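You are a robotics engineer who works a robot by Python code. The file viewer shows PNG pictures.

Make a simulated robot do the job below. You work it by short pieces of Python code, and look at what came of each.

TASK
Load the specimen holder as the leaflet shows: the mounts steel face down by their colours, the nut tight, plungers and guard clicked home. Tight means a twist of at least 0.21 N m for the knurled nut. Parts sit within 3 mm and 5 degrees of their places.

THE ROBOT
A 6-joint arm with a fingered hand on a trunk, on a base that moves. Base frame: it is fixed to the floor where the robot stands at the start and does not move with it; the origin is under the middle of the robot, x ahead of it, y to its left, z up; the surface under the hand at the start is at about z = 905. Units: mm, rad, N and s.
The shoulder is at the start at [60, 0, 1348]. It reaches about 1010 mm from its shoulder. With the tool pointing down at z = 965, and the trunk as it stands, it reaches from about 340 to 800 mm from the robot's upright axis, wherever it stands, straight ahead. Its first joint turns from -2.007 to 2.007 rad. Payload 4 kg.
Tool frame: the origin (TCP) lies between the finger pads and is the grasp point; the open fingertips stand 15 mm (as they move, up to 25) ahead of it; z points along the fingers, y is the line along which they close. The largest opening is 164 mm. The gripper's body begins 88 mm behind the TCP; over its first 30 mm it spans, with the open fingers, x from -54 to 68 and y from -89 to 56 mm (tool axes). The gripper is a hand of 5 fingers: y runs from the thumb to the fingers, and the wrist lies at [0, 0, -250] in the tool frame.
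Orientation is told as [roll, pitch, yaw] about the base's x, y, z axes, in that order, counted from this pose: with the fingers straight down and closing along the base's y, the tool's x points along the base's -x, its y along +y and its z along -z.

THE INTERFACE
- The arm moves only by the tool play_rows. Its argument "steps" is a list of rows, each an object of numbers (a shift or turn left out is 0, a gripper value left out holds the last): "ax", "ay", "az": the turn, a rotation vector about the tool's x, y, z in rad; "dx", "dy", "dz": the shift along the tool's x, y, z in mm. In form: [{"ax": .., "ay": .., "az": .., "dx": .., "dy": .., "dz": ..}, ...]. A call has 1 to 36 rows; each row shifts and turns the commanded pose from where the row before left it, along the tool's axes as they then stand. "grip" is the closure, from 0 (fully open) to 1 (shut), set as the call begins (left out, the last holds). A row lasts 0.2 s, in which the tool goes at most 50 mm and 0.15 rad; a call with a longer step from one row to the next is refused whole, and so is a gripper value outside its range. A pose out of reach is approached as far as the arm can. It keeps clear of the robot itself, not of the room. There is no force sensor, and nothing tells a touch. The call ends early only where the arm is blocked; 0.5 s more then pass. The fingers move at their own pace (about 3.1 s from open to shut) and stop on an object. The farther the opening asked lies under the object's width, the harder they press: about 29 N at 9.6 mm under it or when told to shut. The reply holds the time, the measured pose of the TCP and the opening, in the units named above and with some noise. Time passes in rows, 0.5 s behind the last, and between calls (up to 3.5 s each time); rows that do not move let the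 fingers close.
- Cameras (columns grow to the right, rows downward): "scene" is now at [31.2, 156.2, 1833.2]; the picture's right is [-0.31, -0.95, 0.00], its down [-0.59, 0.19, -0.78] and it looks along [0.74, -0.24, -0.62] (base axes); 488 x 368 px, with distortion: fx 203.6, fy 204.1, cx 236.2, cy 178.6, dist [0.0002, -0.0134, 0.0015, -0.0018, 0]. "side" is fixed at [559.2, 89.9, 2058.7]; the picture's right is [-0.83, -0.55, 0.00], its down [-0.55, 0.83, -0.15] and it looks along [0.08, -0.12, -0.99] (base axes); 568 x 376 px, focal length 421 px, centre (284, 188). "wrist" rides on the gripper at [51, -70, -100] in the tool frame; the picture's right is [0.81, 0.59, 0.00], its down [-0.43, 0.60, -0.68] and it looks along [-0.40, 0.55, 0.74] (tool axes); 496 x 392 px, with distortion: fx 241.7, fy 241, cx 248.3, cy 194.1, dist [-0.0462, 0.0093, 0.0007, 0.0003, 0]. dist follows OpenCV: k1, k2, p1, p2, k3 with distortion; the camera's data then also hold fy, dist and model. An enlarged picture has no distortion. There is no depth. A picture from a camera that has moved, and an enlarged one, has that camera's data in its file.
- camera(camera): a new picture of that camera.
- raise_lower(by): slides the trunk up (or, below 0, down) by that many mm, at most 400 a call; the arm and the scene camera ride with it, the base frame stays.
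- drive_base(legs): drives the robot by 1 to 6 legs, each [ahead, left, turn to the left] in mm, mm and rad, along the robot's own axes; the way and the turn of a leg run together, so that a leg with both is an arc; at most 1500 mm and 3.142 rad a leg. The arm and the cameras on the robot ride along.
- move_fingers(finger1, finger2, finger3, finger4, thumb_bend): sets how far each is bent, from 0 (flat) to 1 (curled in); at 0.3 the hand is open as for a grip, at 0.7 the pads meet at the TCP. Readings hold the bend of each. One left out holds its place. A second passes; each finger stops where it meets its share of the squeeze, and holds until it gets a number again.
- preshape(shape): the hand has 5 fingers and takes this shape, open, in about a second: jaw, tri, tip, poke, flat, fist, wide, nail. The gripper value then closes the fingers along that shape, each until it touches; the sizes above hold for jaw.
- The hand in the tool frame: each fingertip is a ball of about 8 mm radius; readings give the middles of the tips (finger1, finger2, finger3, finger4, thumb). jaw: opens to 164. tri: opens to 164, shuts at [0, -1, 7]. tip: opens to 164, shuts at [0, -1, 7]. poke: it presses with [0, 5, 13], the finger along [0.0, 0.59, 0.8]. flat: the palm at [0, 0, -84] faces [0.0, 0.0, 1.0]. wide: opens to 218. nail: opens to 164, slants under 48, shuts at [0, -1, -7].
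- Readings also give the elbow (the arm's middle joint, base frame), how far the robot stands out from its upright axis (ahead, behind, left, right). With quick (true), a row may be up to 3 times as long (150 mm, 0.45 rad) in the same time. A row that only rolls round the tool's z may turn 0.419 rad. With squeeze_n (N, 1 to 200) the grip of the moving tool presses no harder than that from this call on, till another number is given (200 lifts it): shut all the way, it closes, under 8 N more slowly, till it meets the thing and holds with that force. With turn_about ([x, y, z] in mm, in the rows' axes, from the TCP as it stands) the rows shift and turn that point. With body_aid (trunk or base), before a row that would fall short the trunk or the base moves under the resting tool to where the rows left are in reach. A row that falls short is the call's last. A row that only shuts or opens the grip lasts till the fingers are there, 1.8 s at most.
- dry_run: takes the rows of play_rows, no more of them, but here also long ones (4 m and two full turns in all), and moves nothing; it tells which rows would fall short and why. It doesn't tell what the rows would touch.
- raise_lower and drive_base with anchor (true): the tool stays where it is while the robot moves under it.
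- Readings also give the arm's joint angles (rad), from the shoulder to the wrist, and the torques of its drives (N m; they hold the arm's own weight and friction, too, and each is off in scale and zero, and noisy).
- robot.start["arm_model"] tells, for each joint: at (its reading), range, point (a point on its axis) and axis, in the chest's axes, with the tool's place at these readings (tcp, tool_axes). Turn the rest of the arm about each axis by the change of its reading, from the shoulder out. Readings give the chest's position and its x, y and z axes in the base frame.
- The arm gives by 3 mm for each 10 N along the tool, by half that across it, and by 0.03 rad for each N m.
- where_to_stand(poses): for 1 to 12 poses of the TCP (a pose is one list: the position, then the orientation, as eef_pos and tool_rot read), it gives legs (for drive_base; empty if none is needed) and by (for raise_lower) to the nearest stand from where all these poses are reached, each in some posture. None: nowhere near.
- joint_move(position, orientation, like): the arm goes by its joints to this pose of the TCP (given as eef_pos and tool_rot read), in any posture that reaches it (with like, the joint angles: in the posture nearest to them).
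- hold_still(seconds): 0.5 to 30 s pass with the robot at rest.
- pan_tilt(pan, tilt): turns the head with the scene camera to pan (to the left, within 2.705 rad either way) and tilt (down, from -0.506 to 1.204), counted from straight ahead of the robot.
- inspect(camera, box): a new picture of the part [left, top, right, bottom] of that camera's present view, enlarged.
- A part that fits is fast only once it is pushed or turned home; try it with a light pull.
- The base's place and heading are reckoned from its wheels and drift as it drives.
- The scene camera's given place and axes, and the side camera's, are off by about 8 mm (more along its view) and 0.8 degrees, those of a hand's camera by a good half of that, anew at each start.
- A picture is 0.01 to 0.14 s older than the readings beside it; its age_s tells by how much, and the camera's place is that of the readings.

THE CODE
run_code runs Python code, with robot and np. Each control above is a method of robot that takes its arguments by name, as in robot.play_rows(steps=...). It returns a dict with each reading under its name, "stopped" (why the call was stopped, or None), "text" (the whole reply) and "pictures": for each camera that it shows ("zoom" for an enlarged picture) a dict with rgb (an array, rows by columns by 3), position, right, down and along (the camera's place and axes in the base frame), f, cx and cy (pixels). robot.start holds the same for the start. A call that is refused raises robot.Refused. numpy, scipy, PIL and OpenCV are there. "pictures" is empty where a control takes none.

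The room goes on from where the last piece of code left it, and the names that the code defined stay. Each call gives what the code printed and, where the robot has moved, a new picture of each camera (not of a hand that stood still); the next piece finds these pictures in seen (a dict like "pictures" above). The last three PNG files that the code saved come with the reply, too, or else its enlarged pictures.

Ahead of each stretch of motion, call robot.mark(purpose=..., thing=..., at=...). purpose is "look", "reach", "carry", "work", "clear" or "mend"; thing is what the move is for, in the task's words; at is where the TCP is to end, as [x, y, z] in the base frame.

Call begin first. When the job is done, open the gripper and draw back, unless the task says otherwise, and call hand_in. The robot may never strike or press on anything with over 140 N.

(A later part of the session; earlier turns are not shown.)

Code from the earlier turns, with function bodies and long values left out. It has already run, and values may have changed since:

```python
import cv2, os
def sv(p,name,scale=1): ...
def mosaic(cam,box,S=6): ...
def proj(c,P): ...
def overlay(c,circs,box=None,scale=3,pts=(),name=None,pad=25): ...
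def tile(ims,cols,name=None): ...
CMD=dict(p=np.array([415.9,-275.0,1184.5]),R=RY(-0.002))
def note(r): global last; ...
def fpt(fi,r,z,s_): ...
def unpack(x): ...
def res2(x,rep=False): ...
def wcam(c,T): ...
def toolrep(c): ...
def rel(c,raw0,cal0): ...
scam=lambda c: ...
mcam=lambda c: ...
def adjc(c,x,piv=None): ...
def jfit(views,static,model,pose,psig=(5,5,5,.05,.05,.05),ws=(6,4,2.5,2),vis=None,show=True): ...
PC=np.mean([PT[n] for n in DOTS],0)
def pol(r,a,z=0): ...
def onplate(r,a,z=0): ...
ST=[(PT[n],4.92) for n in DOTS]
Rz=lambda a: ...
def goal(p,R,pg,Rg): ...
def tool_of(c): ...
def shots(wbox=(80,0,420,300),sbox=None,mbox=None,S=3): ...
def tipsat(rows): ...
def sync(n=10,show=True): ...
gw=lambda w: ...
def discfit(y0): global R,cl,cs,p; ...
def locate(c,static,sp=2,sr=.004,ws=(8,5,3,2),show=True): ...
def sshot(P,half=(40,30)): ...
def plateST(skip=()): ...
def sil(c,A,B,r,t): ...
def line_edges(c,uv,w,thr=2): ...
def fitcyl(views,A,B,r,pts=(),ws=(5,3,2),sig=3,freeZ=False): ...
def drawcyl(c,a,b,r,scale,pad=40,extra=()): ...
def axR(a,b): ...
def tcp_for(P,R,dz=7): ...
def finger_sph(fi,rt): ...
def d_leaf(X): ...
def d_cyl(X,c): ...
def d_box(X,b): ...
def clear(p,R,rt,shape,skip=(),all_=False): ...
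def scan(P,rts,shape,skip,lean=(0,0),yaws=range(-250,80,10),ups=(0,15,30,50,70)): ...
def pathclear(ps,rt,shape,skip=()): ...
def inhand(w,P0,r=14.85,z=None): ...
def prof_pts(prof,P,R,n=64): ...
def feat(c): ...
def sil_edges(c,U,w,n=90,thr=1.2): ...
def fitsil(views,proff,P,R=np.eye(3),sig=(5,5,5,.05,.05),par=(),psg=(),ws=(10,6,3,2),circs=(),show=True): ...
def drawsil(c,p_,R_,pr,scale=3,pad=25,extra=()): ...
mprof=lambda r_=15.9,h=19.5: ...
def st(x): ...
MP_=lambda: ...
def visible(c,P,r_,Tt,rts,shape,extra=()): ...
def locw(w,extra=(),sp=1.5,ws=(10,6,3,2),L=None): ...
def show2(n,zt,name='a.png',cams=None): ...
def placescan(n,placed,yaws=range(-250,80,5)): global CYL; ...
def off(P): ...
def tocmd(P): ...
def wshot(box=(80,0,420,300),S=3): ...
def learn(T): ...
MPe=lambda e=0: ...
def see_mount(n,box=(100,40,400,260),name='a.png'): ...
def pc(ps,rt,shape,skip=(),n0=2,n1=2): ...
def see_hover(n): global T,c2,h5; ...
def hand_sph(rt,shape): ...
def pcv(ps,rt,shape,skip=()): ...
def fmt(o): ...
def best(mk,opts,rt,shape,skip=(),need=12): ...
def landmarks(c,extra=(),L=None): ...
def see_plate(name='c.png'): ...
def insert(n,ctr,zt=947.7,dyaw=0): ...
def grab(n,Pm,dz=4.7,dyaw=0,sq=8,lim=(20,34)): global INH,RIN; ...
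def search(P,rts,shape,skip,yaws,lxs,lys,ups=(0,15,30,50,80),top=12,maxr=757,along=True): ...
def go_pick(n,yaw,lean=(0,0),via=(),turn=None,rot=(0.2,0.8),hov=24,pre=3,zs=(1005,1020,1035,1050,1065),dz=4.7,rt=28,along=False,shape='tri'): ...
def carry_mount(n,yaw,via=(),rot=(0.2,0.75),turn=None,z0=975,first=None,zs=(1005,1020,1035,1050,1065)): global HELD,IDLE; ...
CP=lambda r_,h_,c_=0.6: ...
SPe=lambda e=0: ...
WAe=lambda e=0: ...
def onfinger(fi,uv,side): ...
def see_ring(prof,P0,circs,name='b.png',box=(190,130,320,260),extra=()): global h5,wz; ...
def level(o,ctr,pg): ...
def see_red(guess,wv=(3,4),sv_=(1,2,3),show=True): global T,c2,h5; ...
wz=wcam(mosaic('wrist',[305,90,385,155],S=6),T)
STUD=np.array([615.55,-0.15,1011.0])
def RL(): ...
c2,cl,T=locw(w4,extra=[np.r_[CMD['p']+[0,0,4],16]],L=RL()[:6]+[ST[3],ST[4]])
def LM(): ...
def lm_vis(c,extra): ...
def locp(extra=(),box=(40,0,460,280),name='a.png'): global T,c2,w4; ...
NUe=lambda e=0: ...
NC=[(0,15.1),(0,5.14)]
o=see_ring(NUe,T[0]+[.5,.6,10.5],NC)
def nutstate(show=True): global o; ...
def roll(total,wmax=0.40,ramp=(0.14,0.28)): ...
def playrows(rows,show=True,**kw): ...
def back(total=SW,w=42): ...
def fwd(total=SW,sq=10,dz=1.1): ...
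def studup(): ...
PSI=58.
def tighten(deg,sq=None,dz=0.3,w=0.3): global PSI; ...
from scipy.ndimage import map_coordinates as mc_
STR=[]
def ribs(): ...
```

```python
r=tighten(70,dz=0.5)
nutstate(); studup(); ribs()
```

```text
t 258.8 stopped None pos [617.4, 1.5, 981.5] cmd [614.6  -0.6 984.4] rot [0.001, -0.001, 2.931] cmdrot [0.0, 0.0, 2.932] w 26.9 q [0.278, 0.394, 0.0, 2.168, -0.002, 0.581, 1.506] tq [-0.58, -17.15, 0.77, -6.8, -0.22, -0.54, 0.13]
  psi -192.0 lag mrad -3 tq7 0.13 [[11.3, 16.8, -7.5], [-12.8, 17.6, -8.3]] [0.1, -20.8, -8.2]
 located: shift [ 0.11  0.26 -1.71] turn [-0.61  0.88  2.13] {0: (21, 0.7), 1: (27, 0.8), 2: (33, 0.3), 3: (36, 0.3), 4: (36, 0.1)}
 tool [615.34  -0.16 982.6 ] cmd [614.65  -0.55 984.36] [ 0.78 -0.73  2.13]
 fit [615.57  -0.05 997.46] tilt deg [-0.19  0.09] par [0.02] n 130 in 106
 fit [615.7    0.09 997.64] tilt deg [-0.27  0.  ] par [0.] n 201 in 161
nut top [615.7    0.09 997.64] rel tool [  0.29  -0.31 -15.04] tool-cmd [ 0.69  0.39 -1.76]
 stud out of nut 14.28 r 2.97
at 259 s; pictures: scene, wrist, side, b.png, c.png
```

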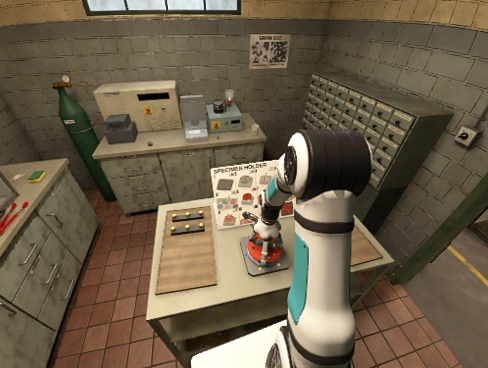

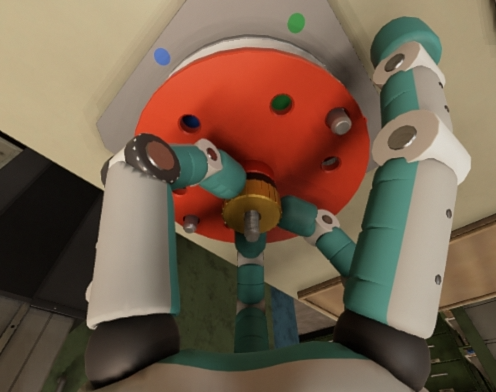

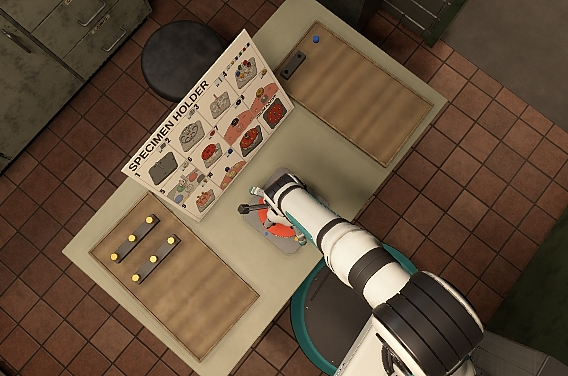

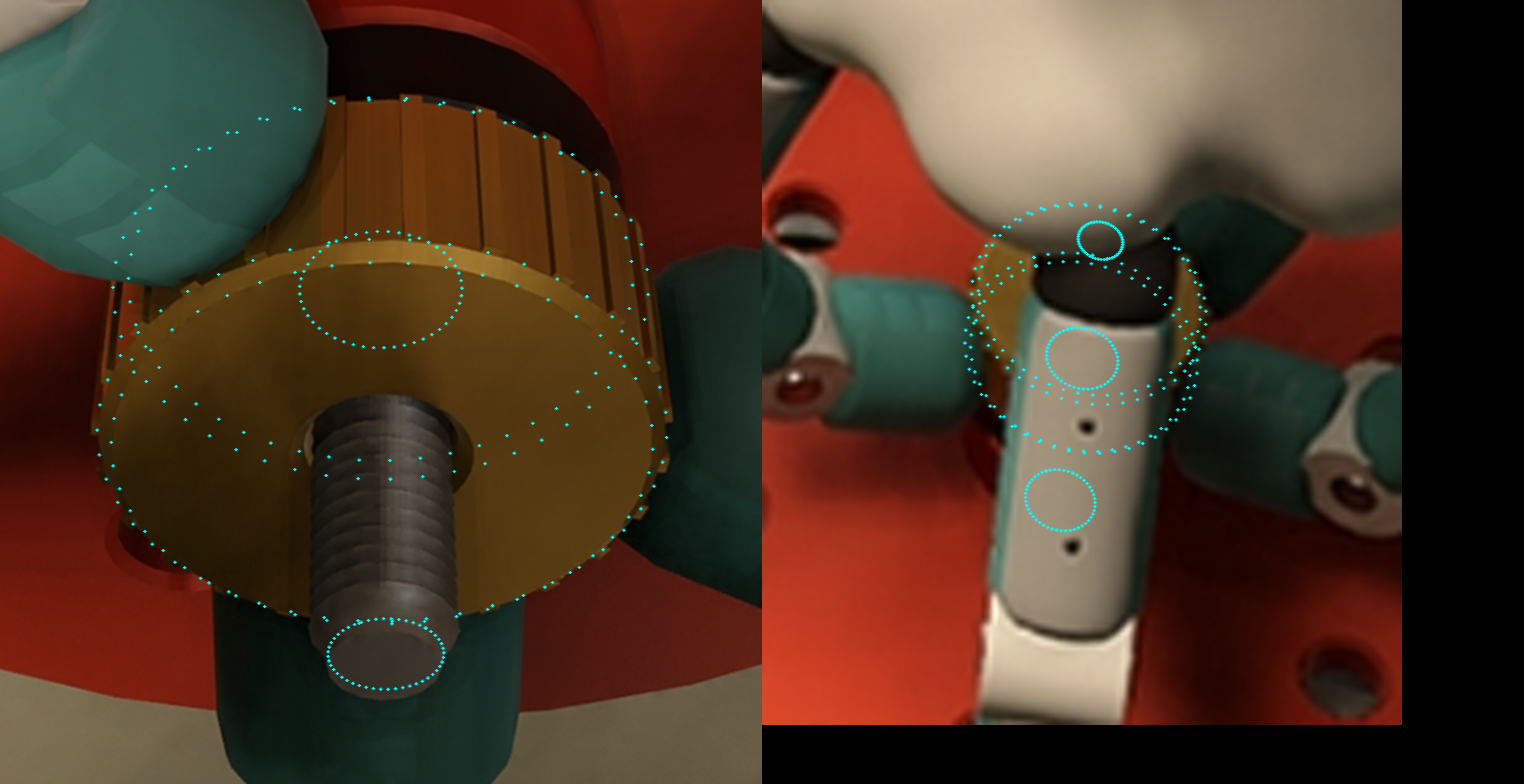

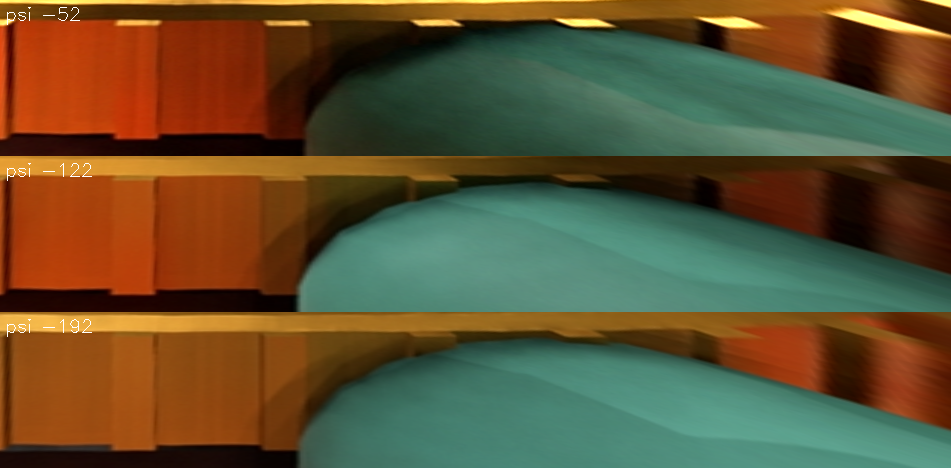

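```python
r=tighten(78,dz=0.4)
nutstate(); studup(); ribs()
```

```text
t 260.3 stopped None pos [617.5, 1.5, 981.3] cmd [614.6  -0.6 984. ] rot [0.004, 0.004, 1.574] cmdrot [0.0, 0.0, 1.571] w 26.9 q [0.276, 0.394, 0.0, 2.168, -0.007, 0.581, 2.869] tq [-0.46, -17.65, 0.8, -5.64, -0.24, -0.22, 0.13]
  psi -270.0 lag mrad -3 tq7 0.13 [[11.3, 16.8, -7.5], [-12.8, 17.6, -8.3]] [0.1, -20.8, -8.2]
 located: shift [ 0.81  0.27 -1.52] turn [0.43 1.82 3.82] {0: (22, 1.1), 1: (34, 0.9), 2: (27, 0.5), 3: (28, 1.0), 4: (27, 0.2), 5: (36, 0.9), 6: (36, 0.1)}
 tool [615.59  -0.19 982.45] cmd [614.65  -0.55 983.96] [ 1.82 -0.44  3.82]
 fit [615.57  -0.6  997.3 ] tilt deg [-0.02  0.12] par [0.] n 126 in 106
 fit [615.51  -0.56 997.23] tilt deg [0.01 0.1 ] par [0.01] n 215 in 186
nut top [615.51  -0.56 997.23] rel tool [  0.36   0.1  -14.78] tool-cmd [ 0.94  0.36 -1.51]
 stud out of nut 14.58 r 2.98
at 260 s; pictures: scene, wrist, side, b.png, c.png
```

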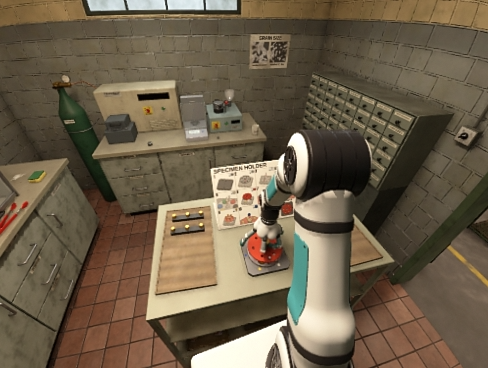

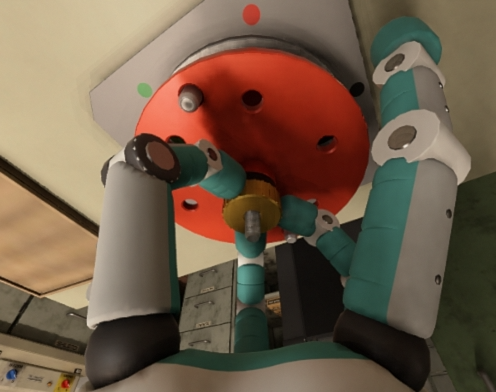

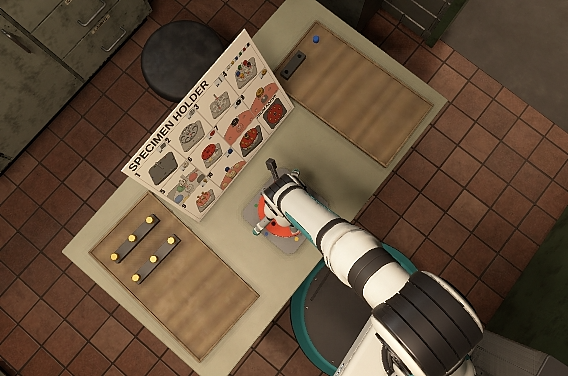

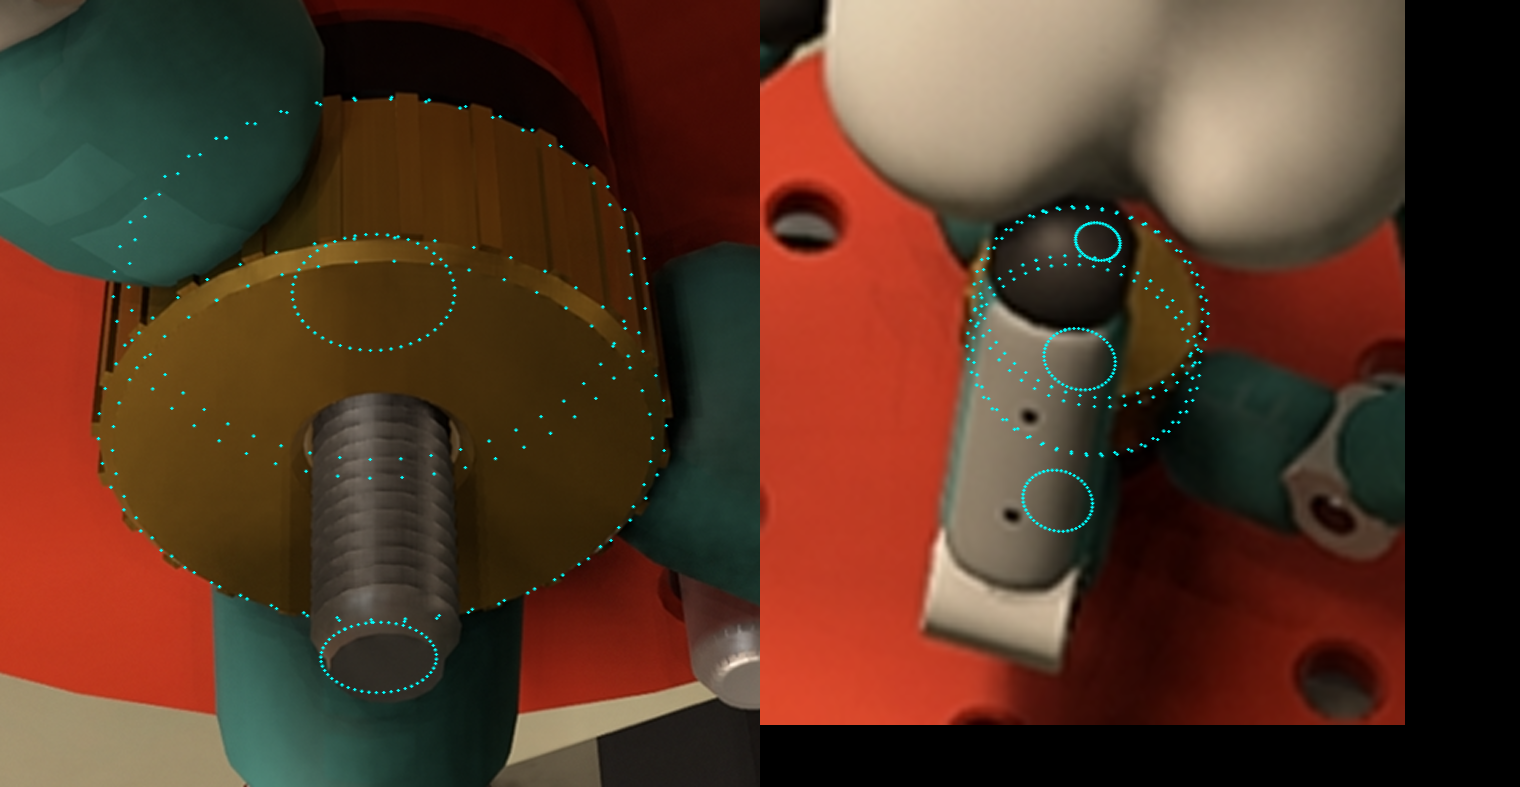

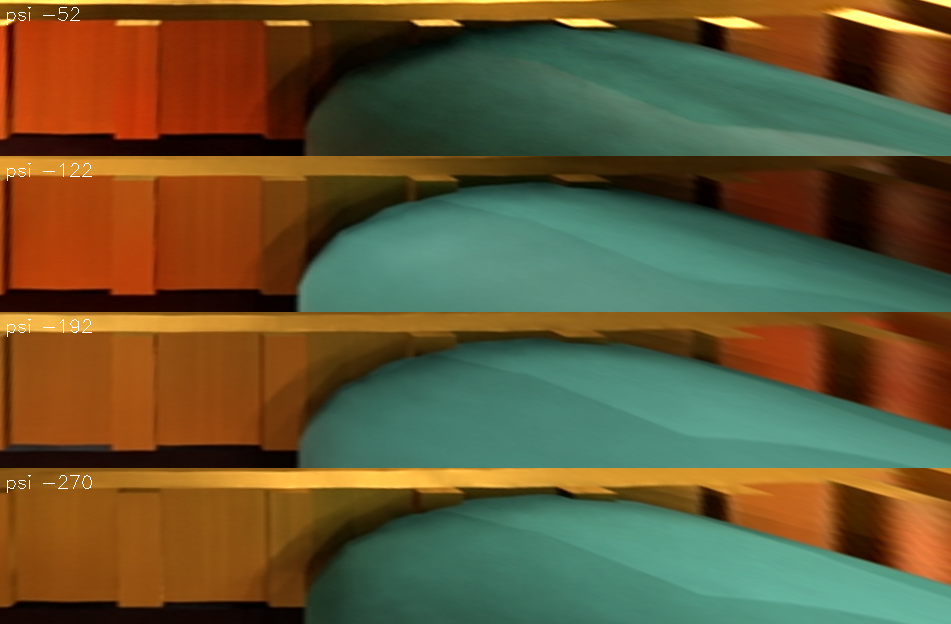

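```python
r=back(np.radians(300)); PSI=30.
r=tighten(120,sq=22,dz=0.4)
nutstate(); studup(); STR=[]; ribs()
```

```text
t 264.8 stopped None pos [617.6, 1.8, 982.0] cmd [614.6  -0.6 984. ] rot [-0.002, 0.004, 0.533] cmdrot [0.0, 0.0, 0.524] w 42.2 q [0.276, 0.391, 0.0, 2.169, -0.003, 0.581, -2.372] tq [-0.87, -17.25, 0.81, -5.26, -0.19, -0.03, 0.15]
t 268.1 stopped None pos [617.3, -1.2, 980.6] cmd [614.6  -0.6 983.6] rot [-0.001, -0.004, -1.565] cmdrot [0.0, 0.0, -1.571] w 28.2 q [0.278, 0.396, 0.0, 2.168, -0.005, 0.578, -0.279] tq [-2.19, -16.44, 0.79, -5.21, 0.55, 0.26, 0.46]
  psi -90.0 lag mrad 2 tq7 0.46 [[13.7, 15.7, -8.0], [-10.4, 18.0, -9.5]] [0.1, -21.1, -9.0]
 located: shift [ 0.83 -1.92 -1.93] turn [-1.59  0.23  3.64] {0: (20, 1.0), 1: (12, 1.4), 2: (11, 1.7), 3: (36, 0.4), 4: (23, 0.5), 5: (33, 0.1)}
 tool [616.19  -1.99 981.54] cmd [614.65  -0.55 983.56] [-0.23 -1.59  3.64]
 fit [615.69  -0.33 996.78] tilt deg [-0.08 -0.05] par [0.] n 141 in 119
 fit [615.67  -0.32 996.8 ] tilt deg [-0.08 -0.05] par [-0.] n 255 in 227
nut top [615.67  -0.32 996.8 ] rel tool [  1.65  -0.51 -15.26] tool-cmd [ 1.54 -1.44 -2.02]
 stud out of nut 14.86 r 2.97
at 268 s; pictures: scene, wrist, side, b.png, c.png
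```

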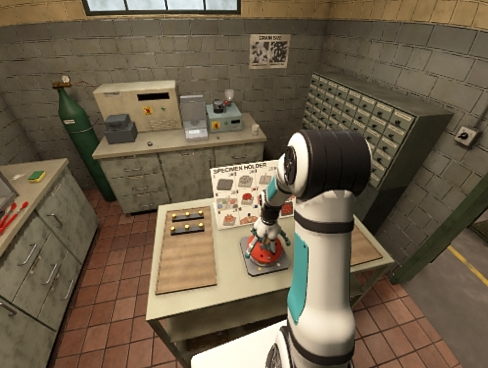

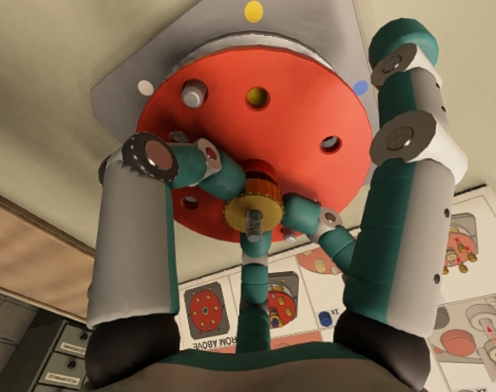

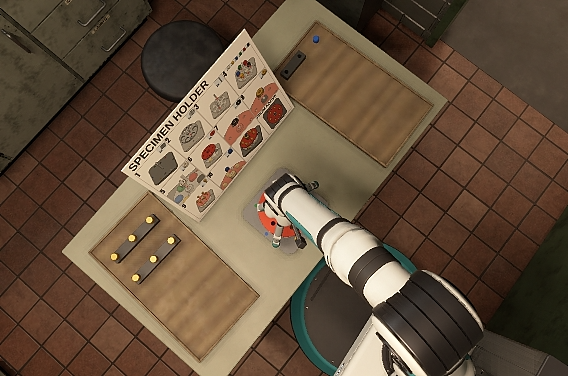

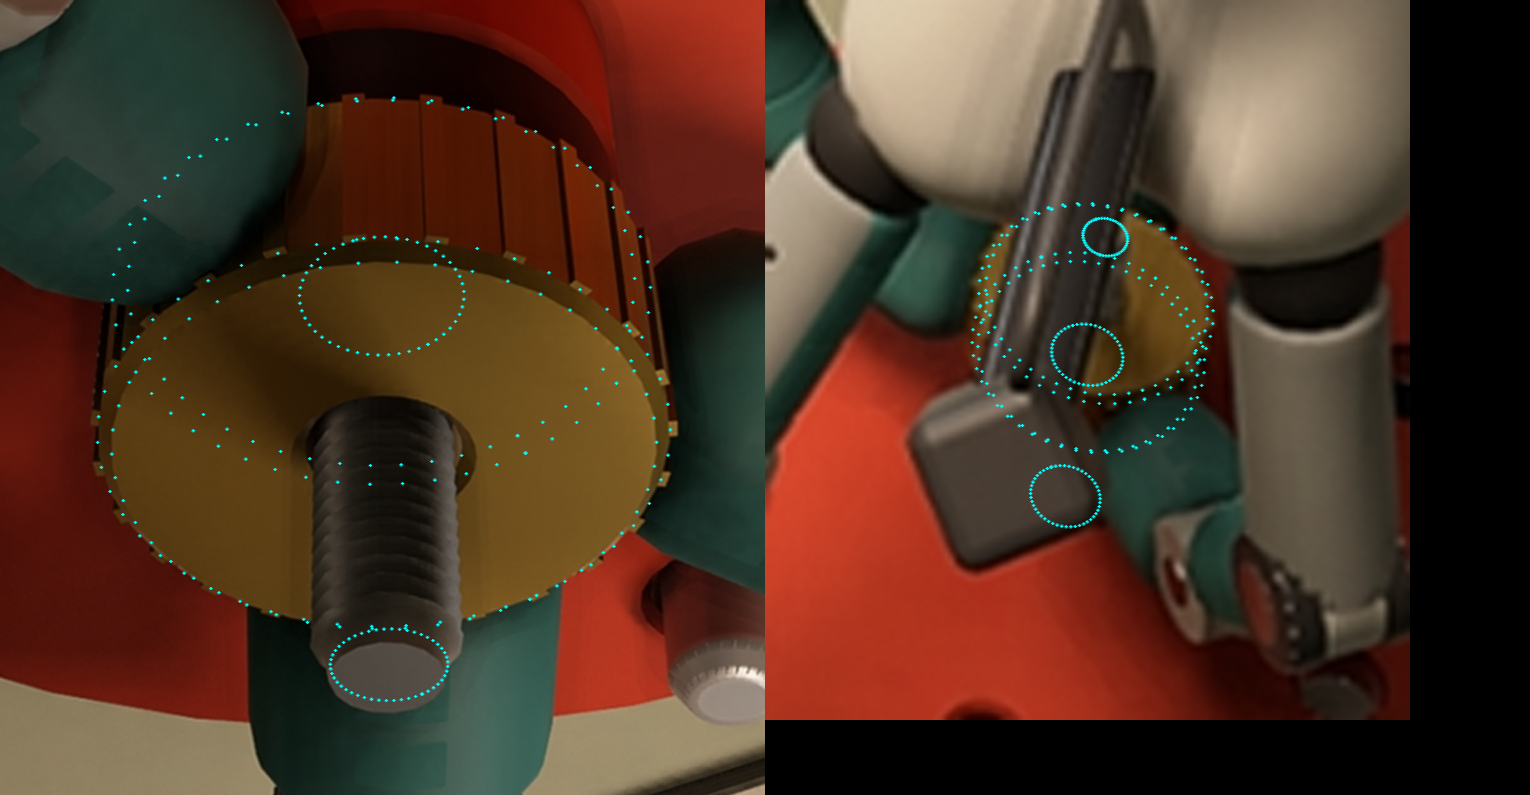

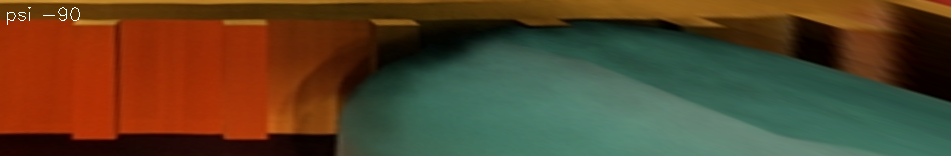

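```python
r=tighten(22,sq=28,dz=0,w=0.14)
nutstate(); studup(); ribs()
print(last['joint torques'])
```

```text
t 269.4 stopped None pos [618.0, 1.6, 980.6] cmd [614.6  -0.6 983.6] rot [0.006, 0.003, -1.948] cmdrot [0.0, 0.0, -1.955] w 25.9 q [0.279, 0.393, 0.0, 2.175, 0.007, 0.567, 0.096] tq [-1.11, -17.82, 0.8, -5.93, 0.02, 0.14, 0.17]
  psi -112.0 lag mrad 10 tq7 0.17 [[11.2, 13.9, -8.8], [-10.7, 14.2, -9.5]] [-0.1, -18.6, -10.8]
 located: shift [ 0.73 -0.66 -2.31] turn [-0.56 -0.22  3.14] {0: (22, 0.9), 1: (19, 1.2), 2: (13, 1.4), 3: (13, 1.4), 4: (36, 0.4), 5: (36, 0.1)}
 tool [616.19  -0.75 981.15] cmd [614.65  -0.55 983.56] [ 0.41 -0.44  3.14]
 fit [615.84   0.05 996.92] tilt deg [0.12 0.05] par [0.] n 113 in 89
 fit [615.79   0.14 997.02] tilt deg [0.23 0.03] par [-0.01] n 190 in 154
nut top [615.79   0.14 997.02] rel tool [  0.68  -0.69 -15.87] tool-cmd [ 1.54 -0.2  -2.41]
 stud out of nut 14.84 r 2.97
[-1.11, -17.82, 0.8, -5.93, 0.02, 0.14, 0.17]
at 269 s; pictures: scene, wrist, side, b.png, c.png
```

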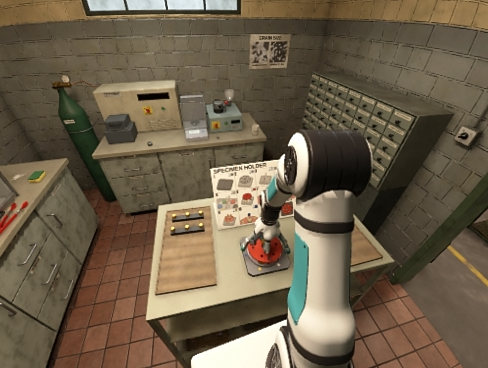

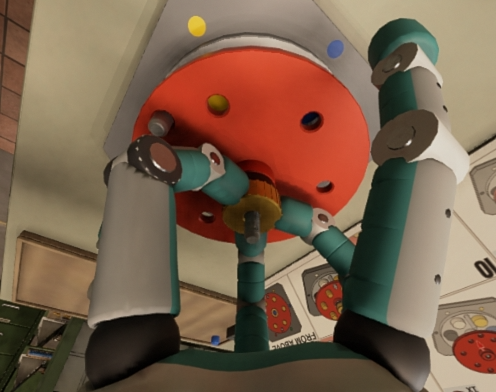

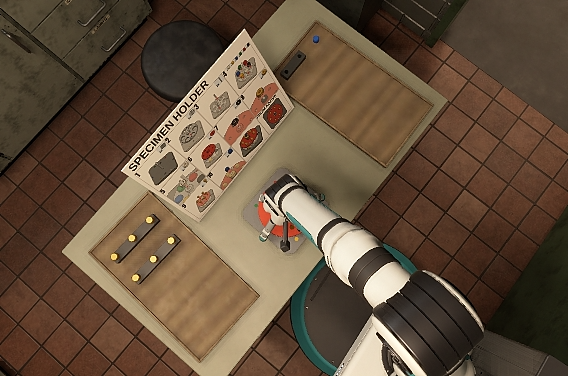

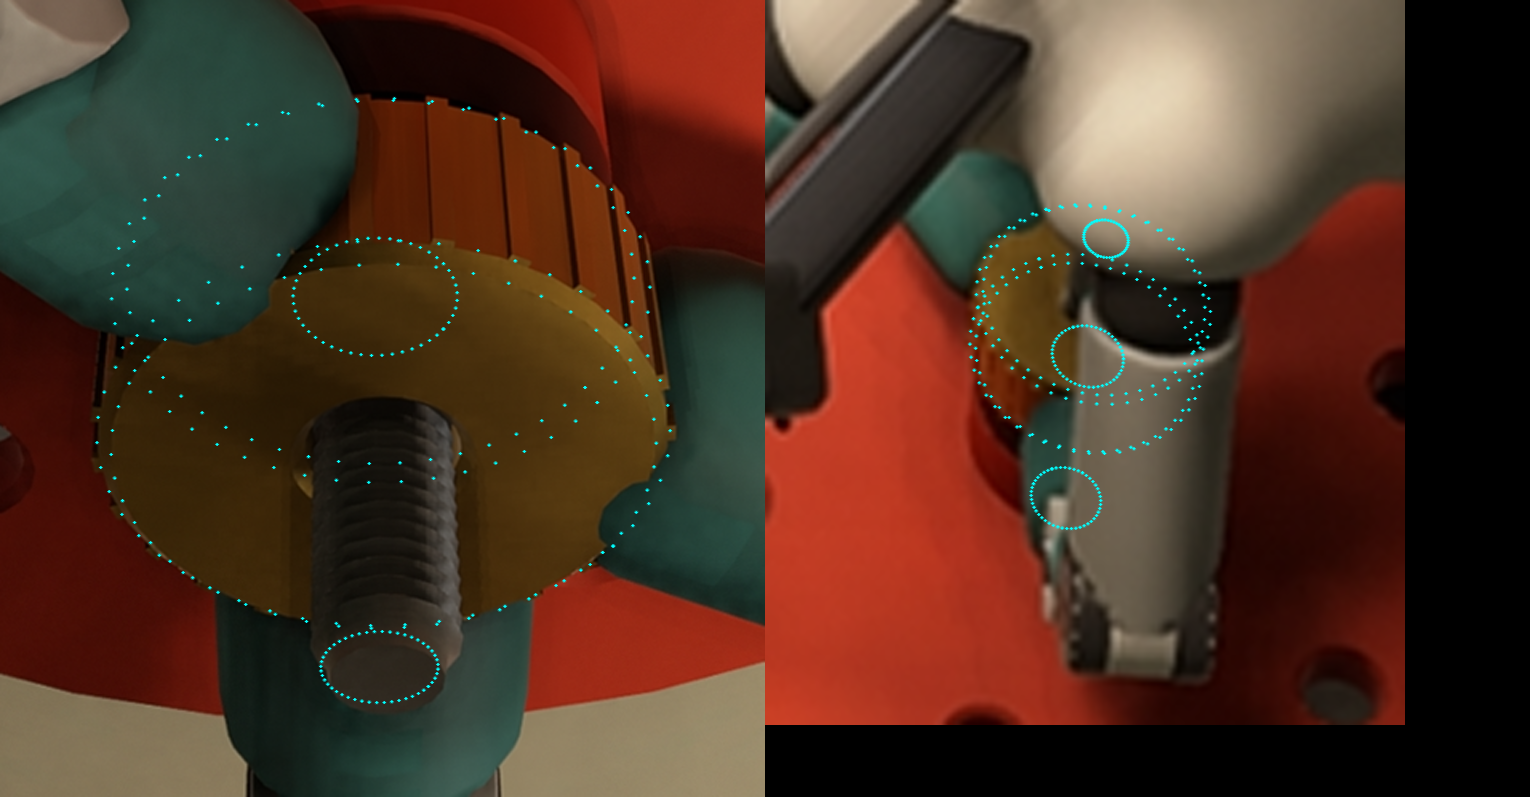

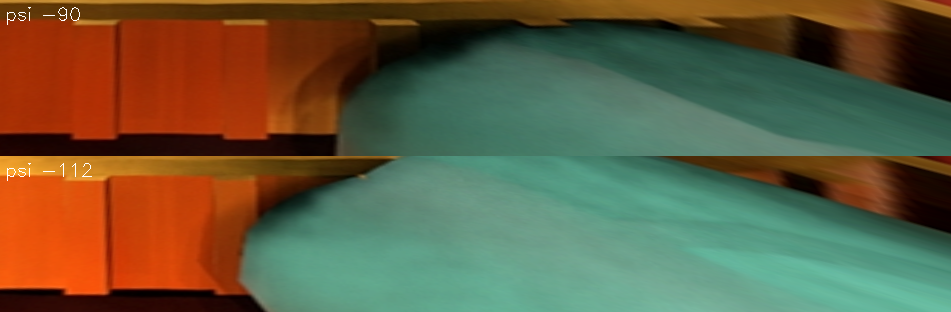

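```python
r=tighten(11,sq=21,dz=-1.2,w=0.12)
nutstate(); studup(); ribs()
print(last['joint torques'],last['fingertips'])
```

```text
t 270.3 stopped None pos [616.8, 1.5, 981.0] cmd [614.6  -0.6 984.8] rot [0.007, 0.004, -2.14] cmdrot [0.0, 0.0, -2.147] w 25.0 q [0.279, 0.389, 0.0, 2.176, 0.005, 0.567, 0.286] tq [-1.67, -18.63, 0.82, -6.33, 0.16, 0.21, 0.22]
  psi -123.0 lag mrad 12 tq7 0.22 [[10.7, 14.0, -9.4], [-10.7, 14.2, -9.5]] [0.1, -18.3, -10.1]
 located: shift [ 0.05 -0.57 -2.71] turn [-0.08  0.82  3.89] {0: (19, 1.6), 1: (20, 2.0), 2: (16, 1.5), 3: (14, 2.0), 4: (25, 1.3), 5: (36, 0.1)}
 tool [615.5   -0.64 981.87] cmd [614.65  -0.55 984.76] [-0.64 -0.51  3.89]
 fit [615.46   0.08 996.79] tilt deg [0.21 0.21] par [0.01] n 123 in 100
 fit [615.45   0.12 996.84] tilt deg [0.18 0.22] par [0.] n 203 in 155
nut top [615.45   0.12 996.84] rel tool [  0.61  -0.46 -14.97] tool-cmd [ 0.85 -0.09 -2.89]
 stud out of nut 14.86 r 2.97
[-1.67, -18.63, 0.82, -6.33, 0.16, 0.21, 0.22] [[88.4, -28.9, 4.6], [10.7, 14.0, -9.4], [-10.7, 14.2, -9.5], [-89.6, -29.3, 5.1], [0.1, -18.3, -10.1]]
at 270 s; pictures: scene, wrist, side, b.png, c.png
```

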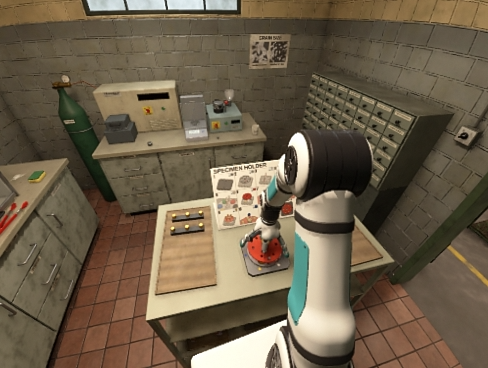

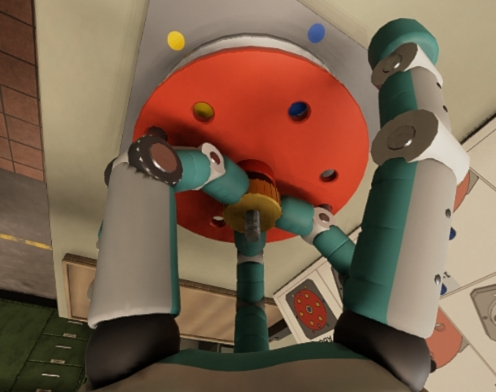

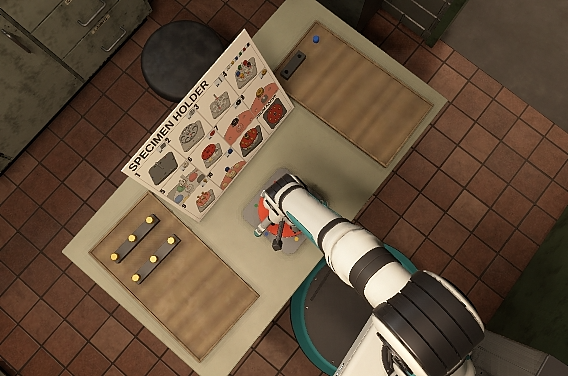

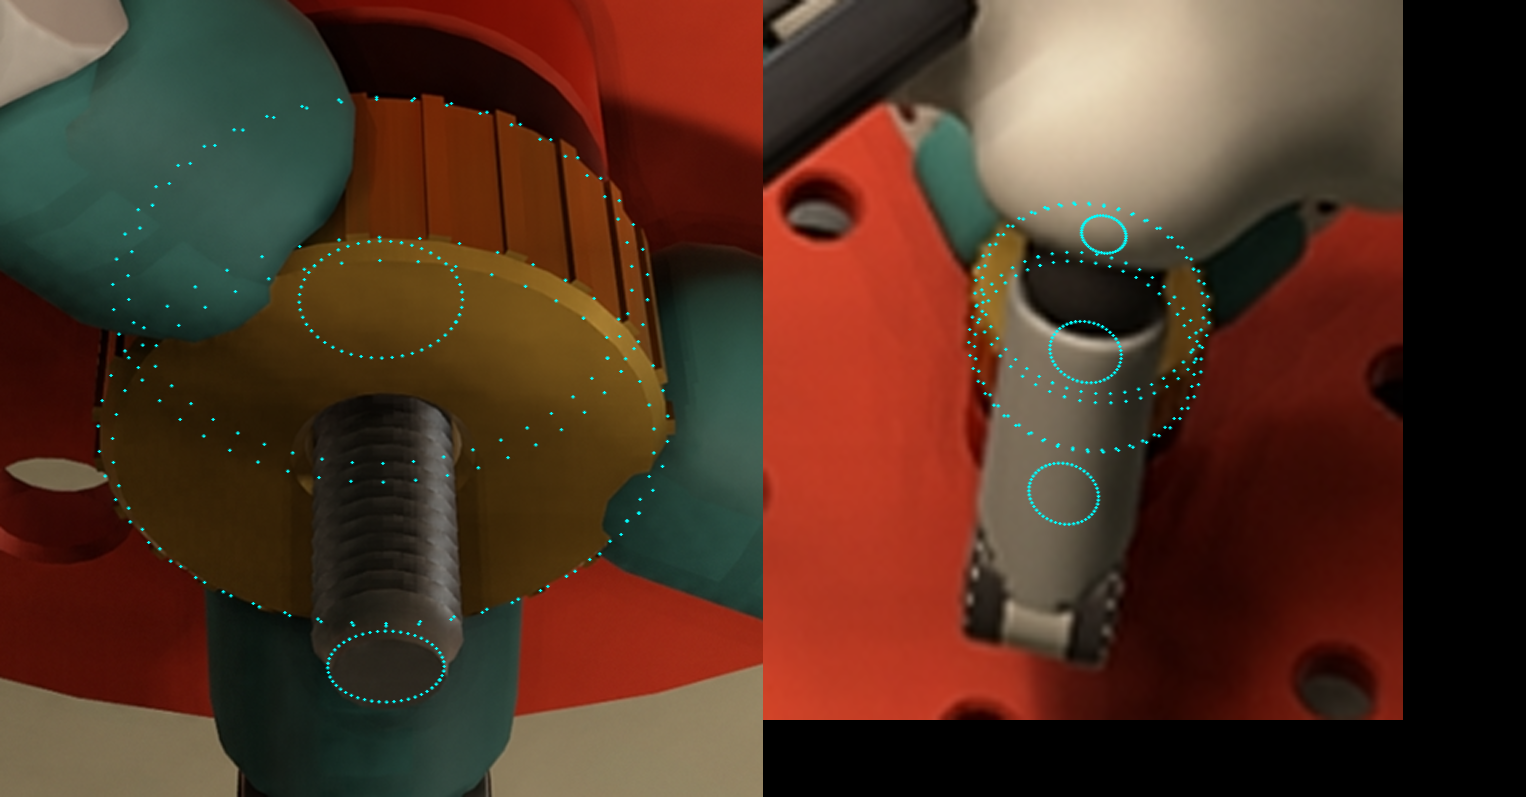

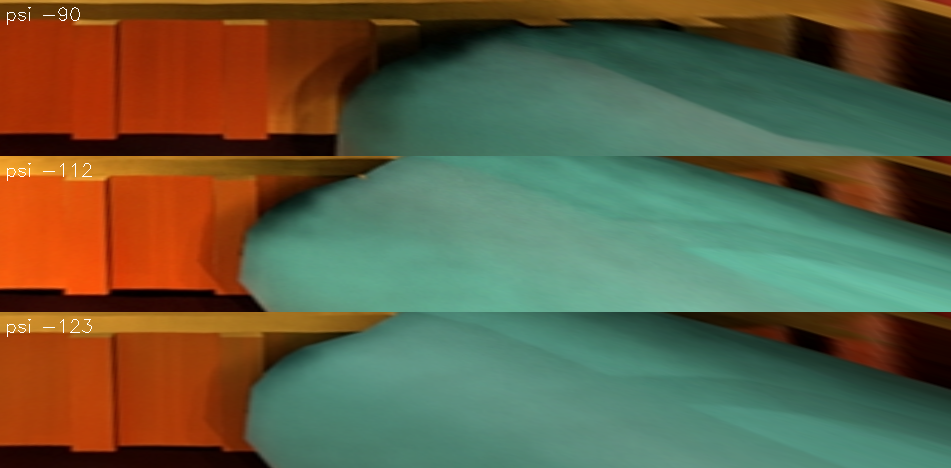

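```python
STR=STR[-1:]
def step(deg):
    global PSI
    r=playrows([dict(az=float(np.radians(deg)))],show=False); PSI-=deg
    print('psi',PSI,'t',r['time_s'],'tq',r['joint torques'],'rot',r['tool_rot'],r['fingertips'][1:3],r['fingertips'][4]); assert r['stopped'] is None
    return r
def look():
    global wz,o,T
    T=(CMD['p']+[0.8,0,-2.5],CMD['R']); wz=wcam(mosaic('wrist',[190,130,320,260],S=6),T)
    o=fitsil([wz],NUe,np.r_[STUD[:2],996.9],sig=(2,2,1,.004,.004),par=(0,),psg=(.03,),ws=(14,9,5,3,2),circs=NC,show=False); studup(); ribs()
for k in range(3):
    r=step(5); look()
    if r['joint torques'][6]>0.42: break
```

```text
psi -128.0 t 270.8 tq [-1.51, -18.17, 0.86, -6.16, 0.26, 0.15, 0.2] rot [0.01, -0.002, -2.226] [[10.7, 14.0, -9.4], [-11.7, 14.2, -9.0]] [0.1, -18.3, -10.1]
 stud out of nut 14.89 r 2.98
psi -133.0 t 271.3 tq [-1.49, -18.31, 0.76, -6.31, 0.22, 0.11, 0.25] rot [0.008, 0.004, -2.312] [[10.7, 14.0, -9.4], [-11.7, 14.2, -9.0]] [0.1, -18.3, -10.1]
 stud out of nut 14.95 r 2.98
psi -138.0 t 271.8 tq [-1.85, -18.73, 0.73, -7.3, 0.27, -0.46, 0.24] rot [0.003, 0.005, -2.399] [[10.7, 14.0, -9.4], [-9.4, 14.8, -9.6]] [0.1, -18.3, -10.1]
 stud out of nut 14.93 r 2.98
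at 272 s; pictures: scene, wrist, side, c.png
```

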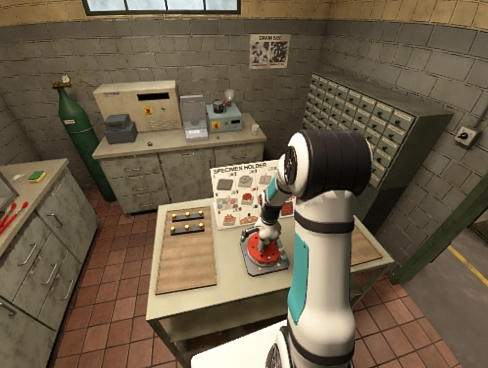

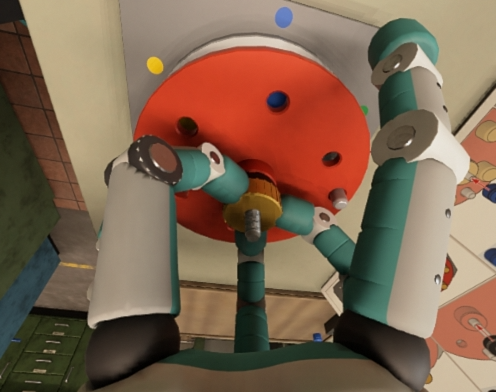

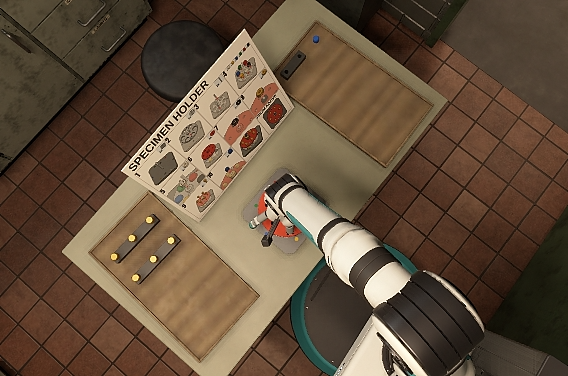

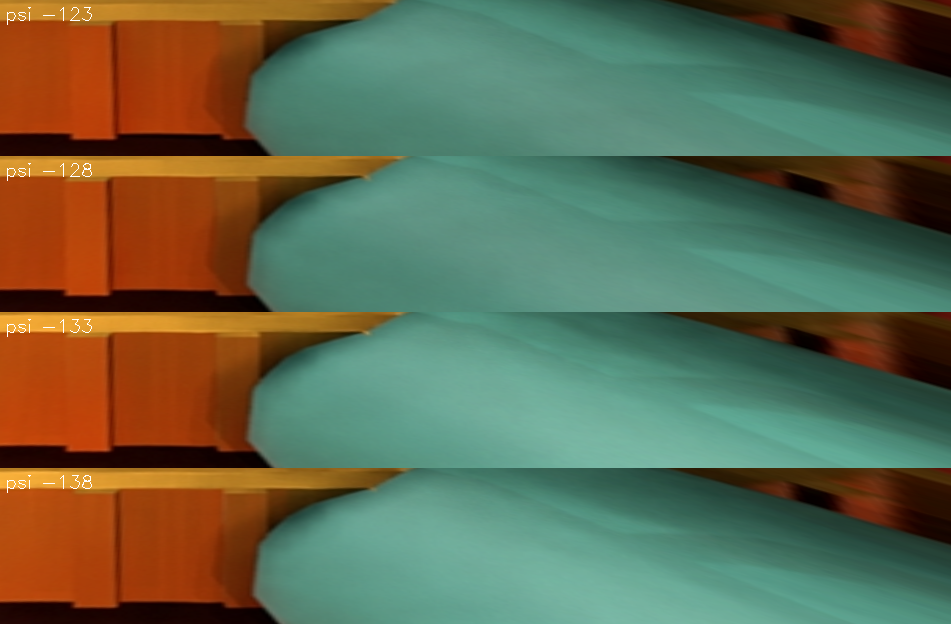

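```python
STR=STR[-1:]
for k in range(3):
    r=step(19); look()
    if r['joint torques'][6]>0.44: break
```

```text
psi -157.0 t 272.5 tq [-1.12, -19.7, 0.71, -6.61, 0.11, 0.04, 0.19] rot [0.005, -0.003, -2.732] [[10.8, 13.9, -10.5], [-9.9, 15.9, -8.3]] [0.1, -18.3, -10.1]
 stud out of nut 15.05 r 2.97
psi -176.0 t 273.3 tq [-0.94, -18.71, 0.7, -6.32, 0.2, -0.19, 0.37] rot [0.008, -0.005, -3.065] [[12.0, 12.7, -10.0], [-9.9, 15.9, -8.3]] [0.1, -18.3, -10.1]
 stud out of nut 15.14 r 2.97
psi -195.0 t 273.9 tq [-1.07, -21.05, 0.68, -9.63, 0.08, -1.38, 0.75] rot [-0.001, -0.003, 2.899] [[11.9, 15.8, -10.0], [-7.3, 12.7, -8.5]] [0.1, -18.3, -10.1]
 stud out of nut 87.26 r 12186.52
at 274 s; pictures: scene, wrist, side, c.png
```

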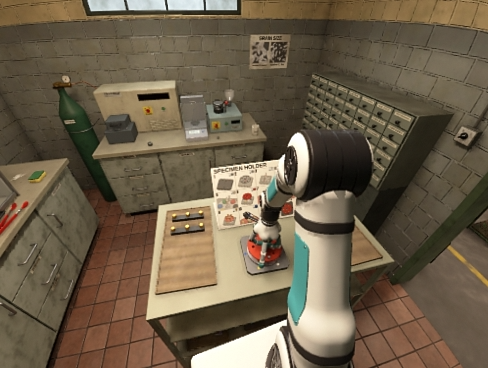

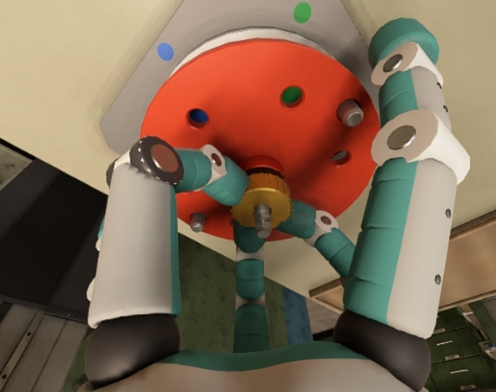

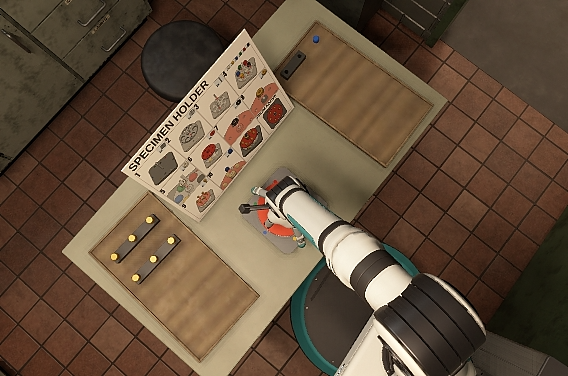

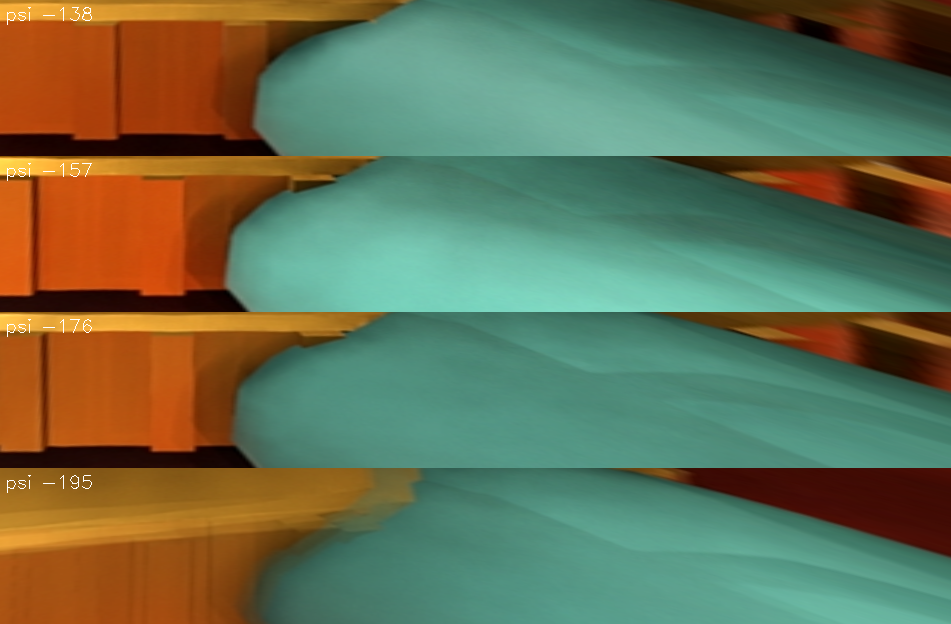

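```python
h8=mcam(mosaic('side',[240,170,334,250]))
w4=wshot(box=(40,0,460,280)); wz0=mosaic('wrist',[190,130,330,260],S=6); h6=sshot(PC+[0,0,55],half=(40,36))
tile([overlay(h8,[np.r_[q[0],q[1]] for q in ST],box=[0,0,2000,2000],scale=1.6),cv2.resize(h6['rgb'],None,fx=1.8,fy=1.8,interpolation=cv2.INTER_CUBIC),wz0['rgb']],2,'a.png')
r=robot.camera(camera='wrist'); print({k:r[k] for k in r if k not in('pictures','text')})
```

```text
{'stopped': None, 'taken': ''}
at 275 s; pictures: a.png
```

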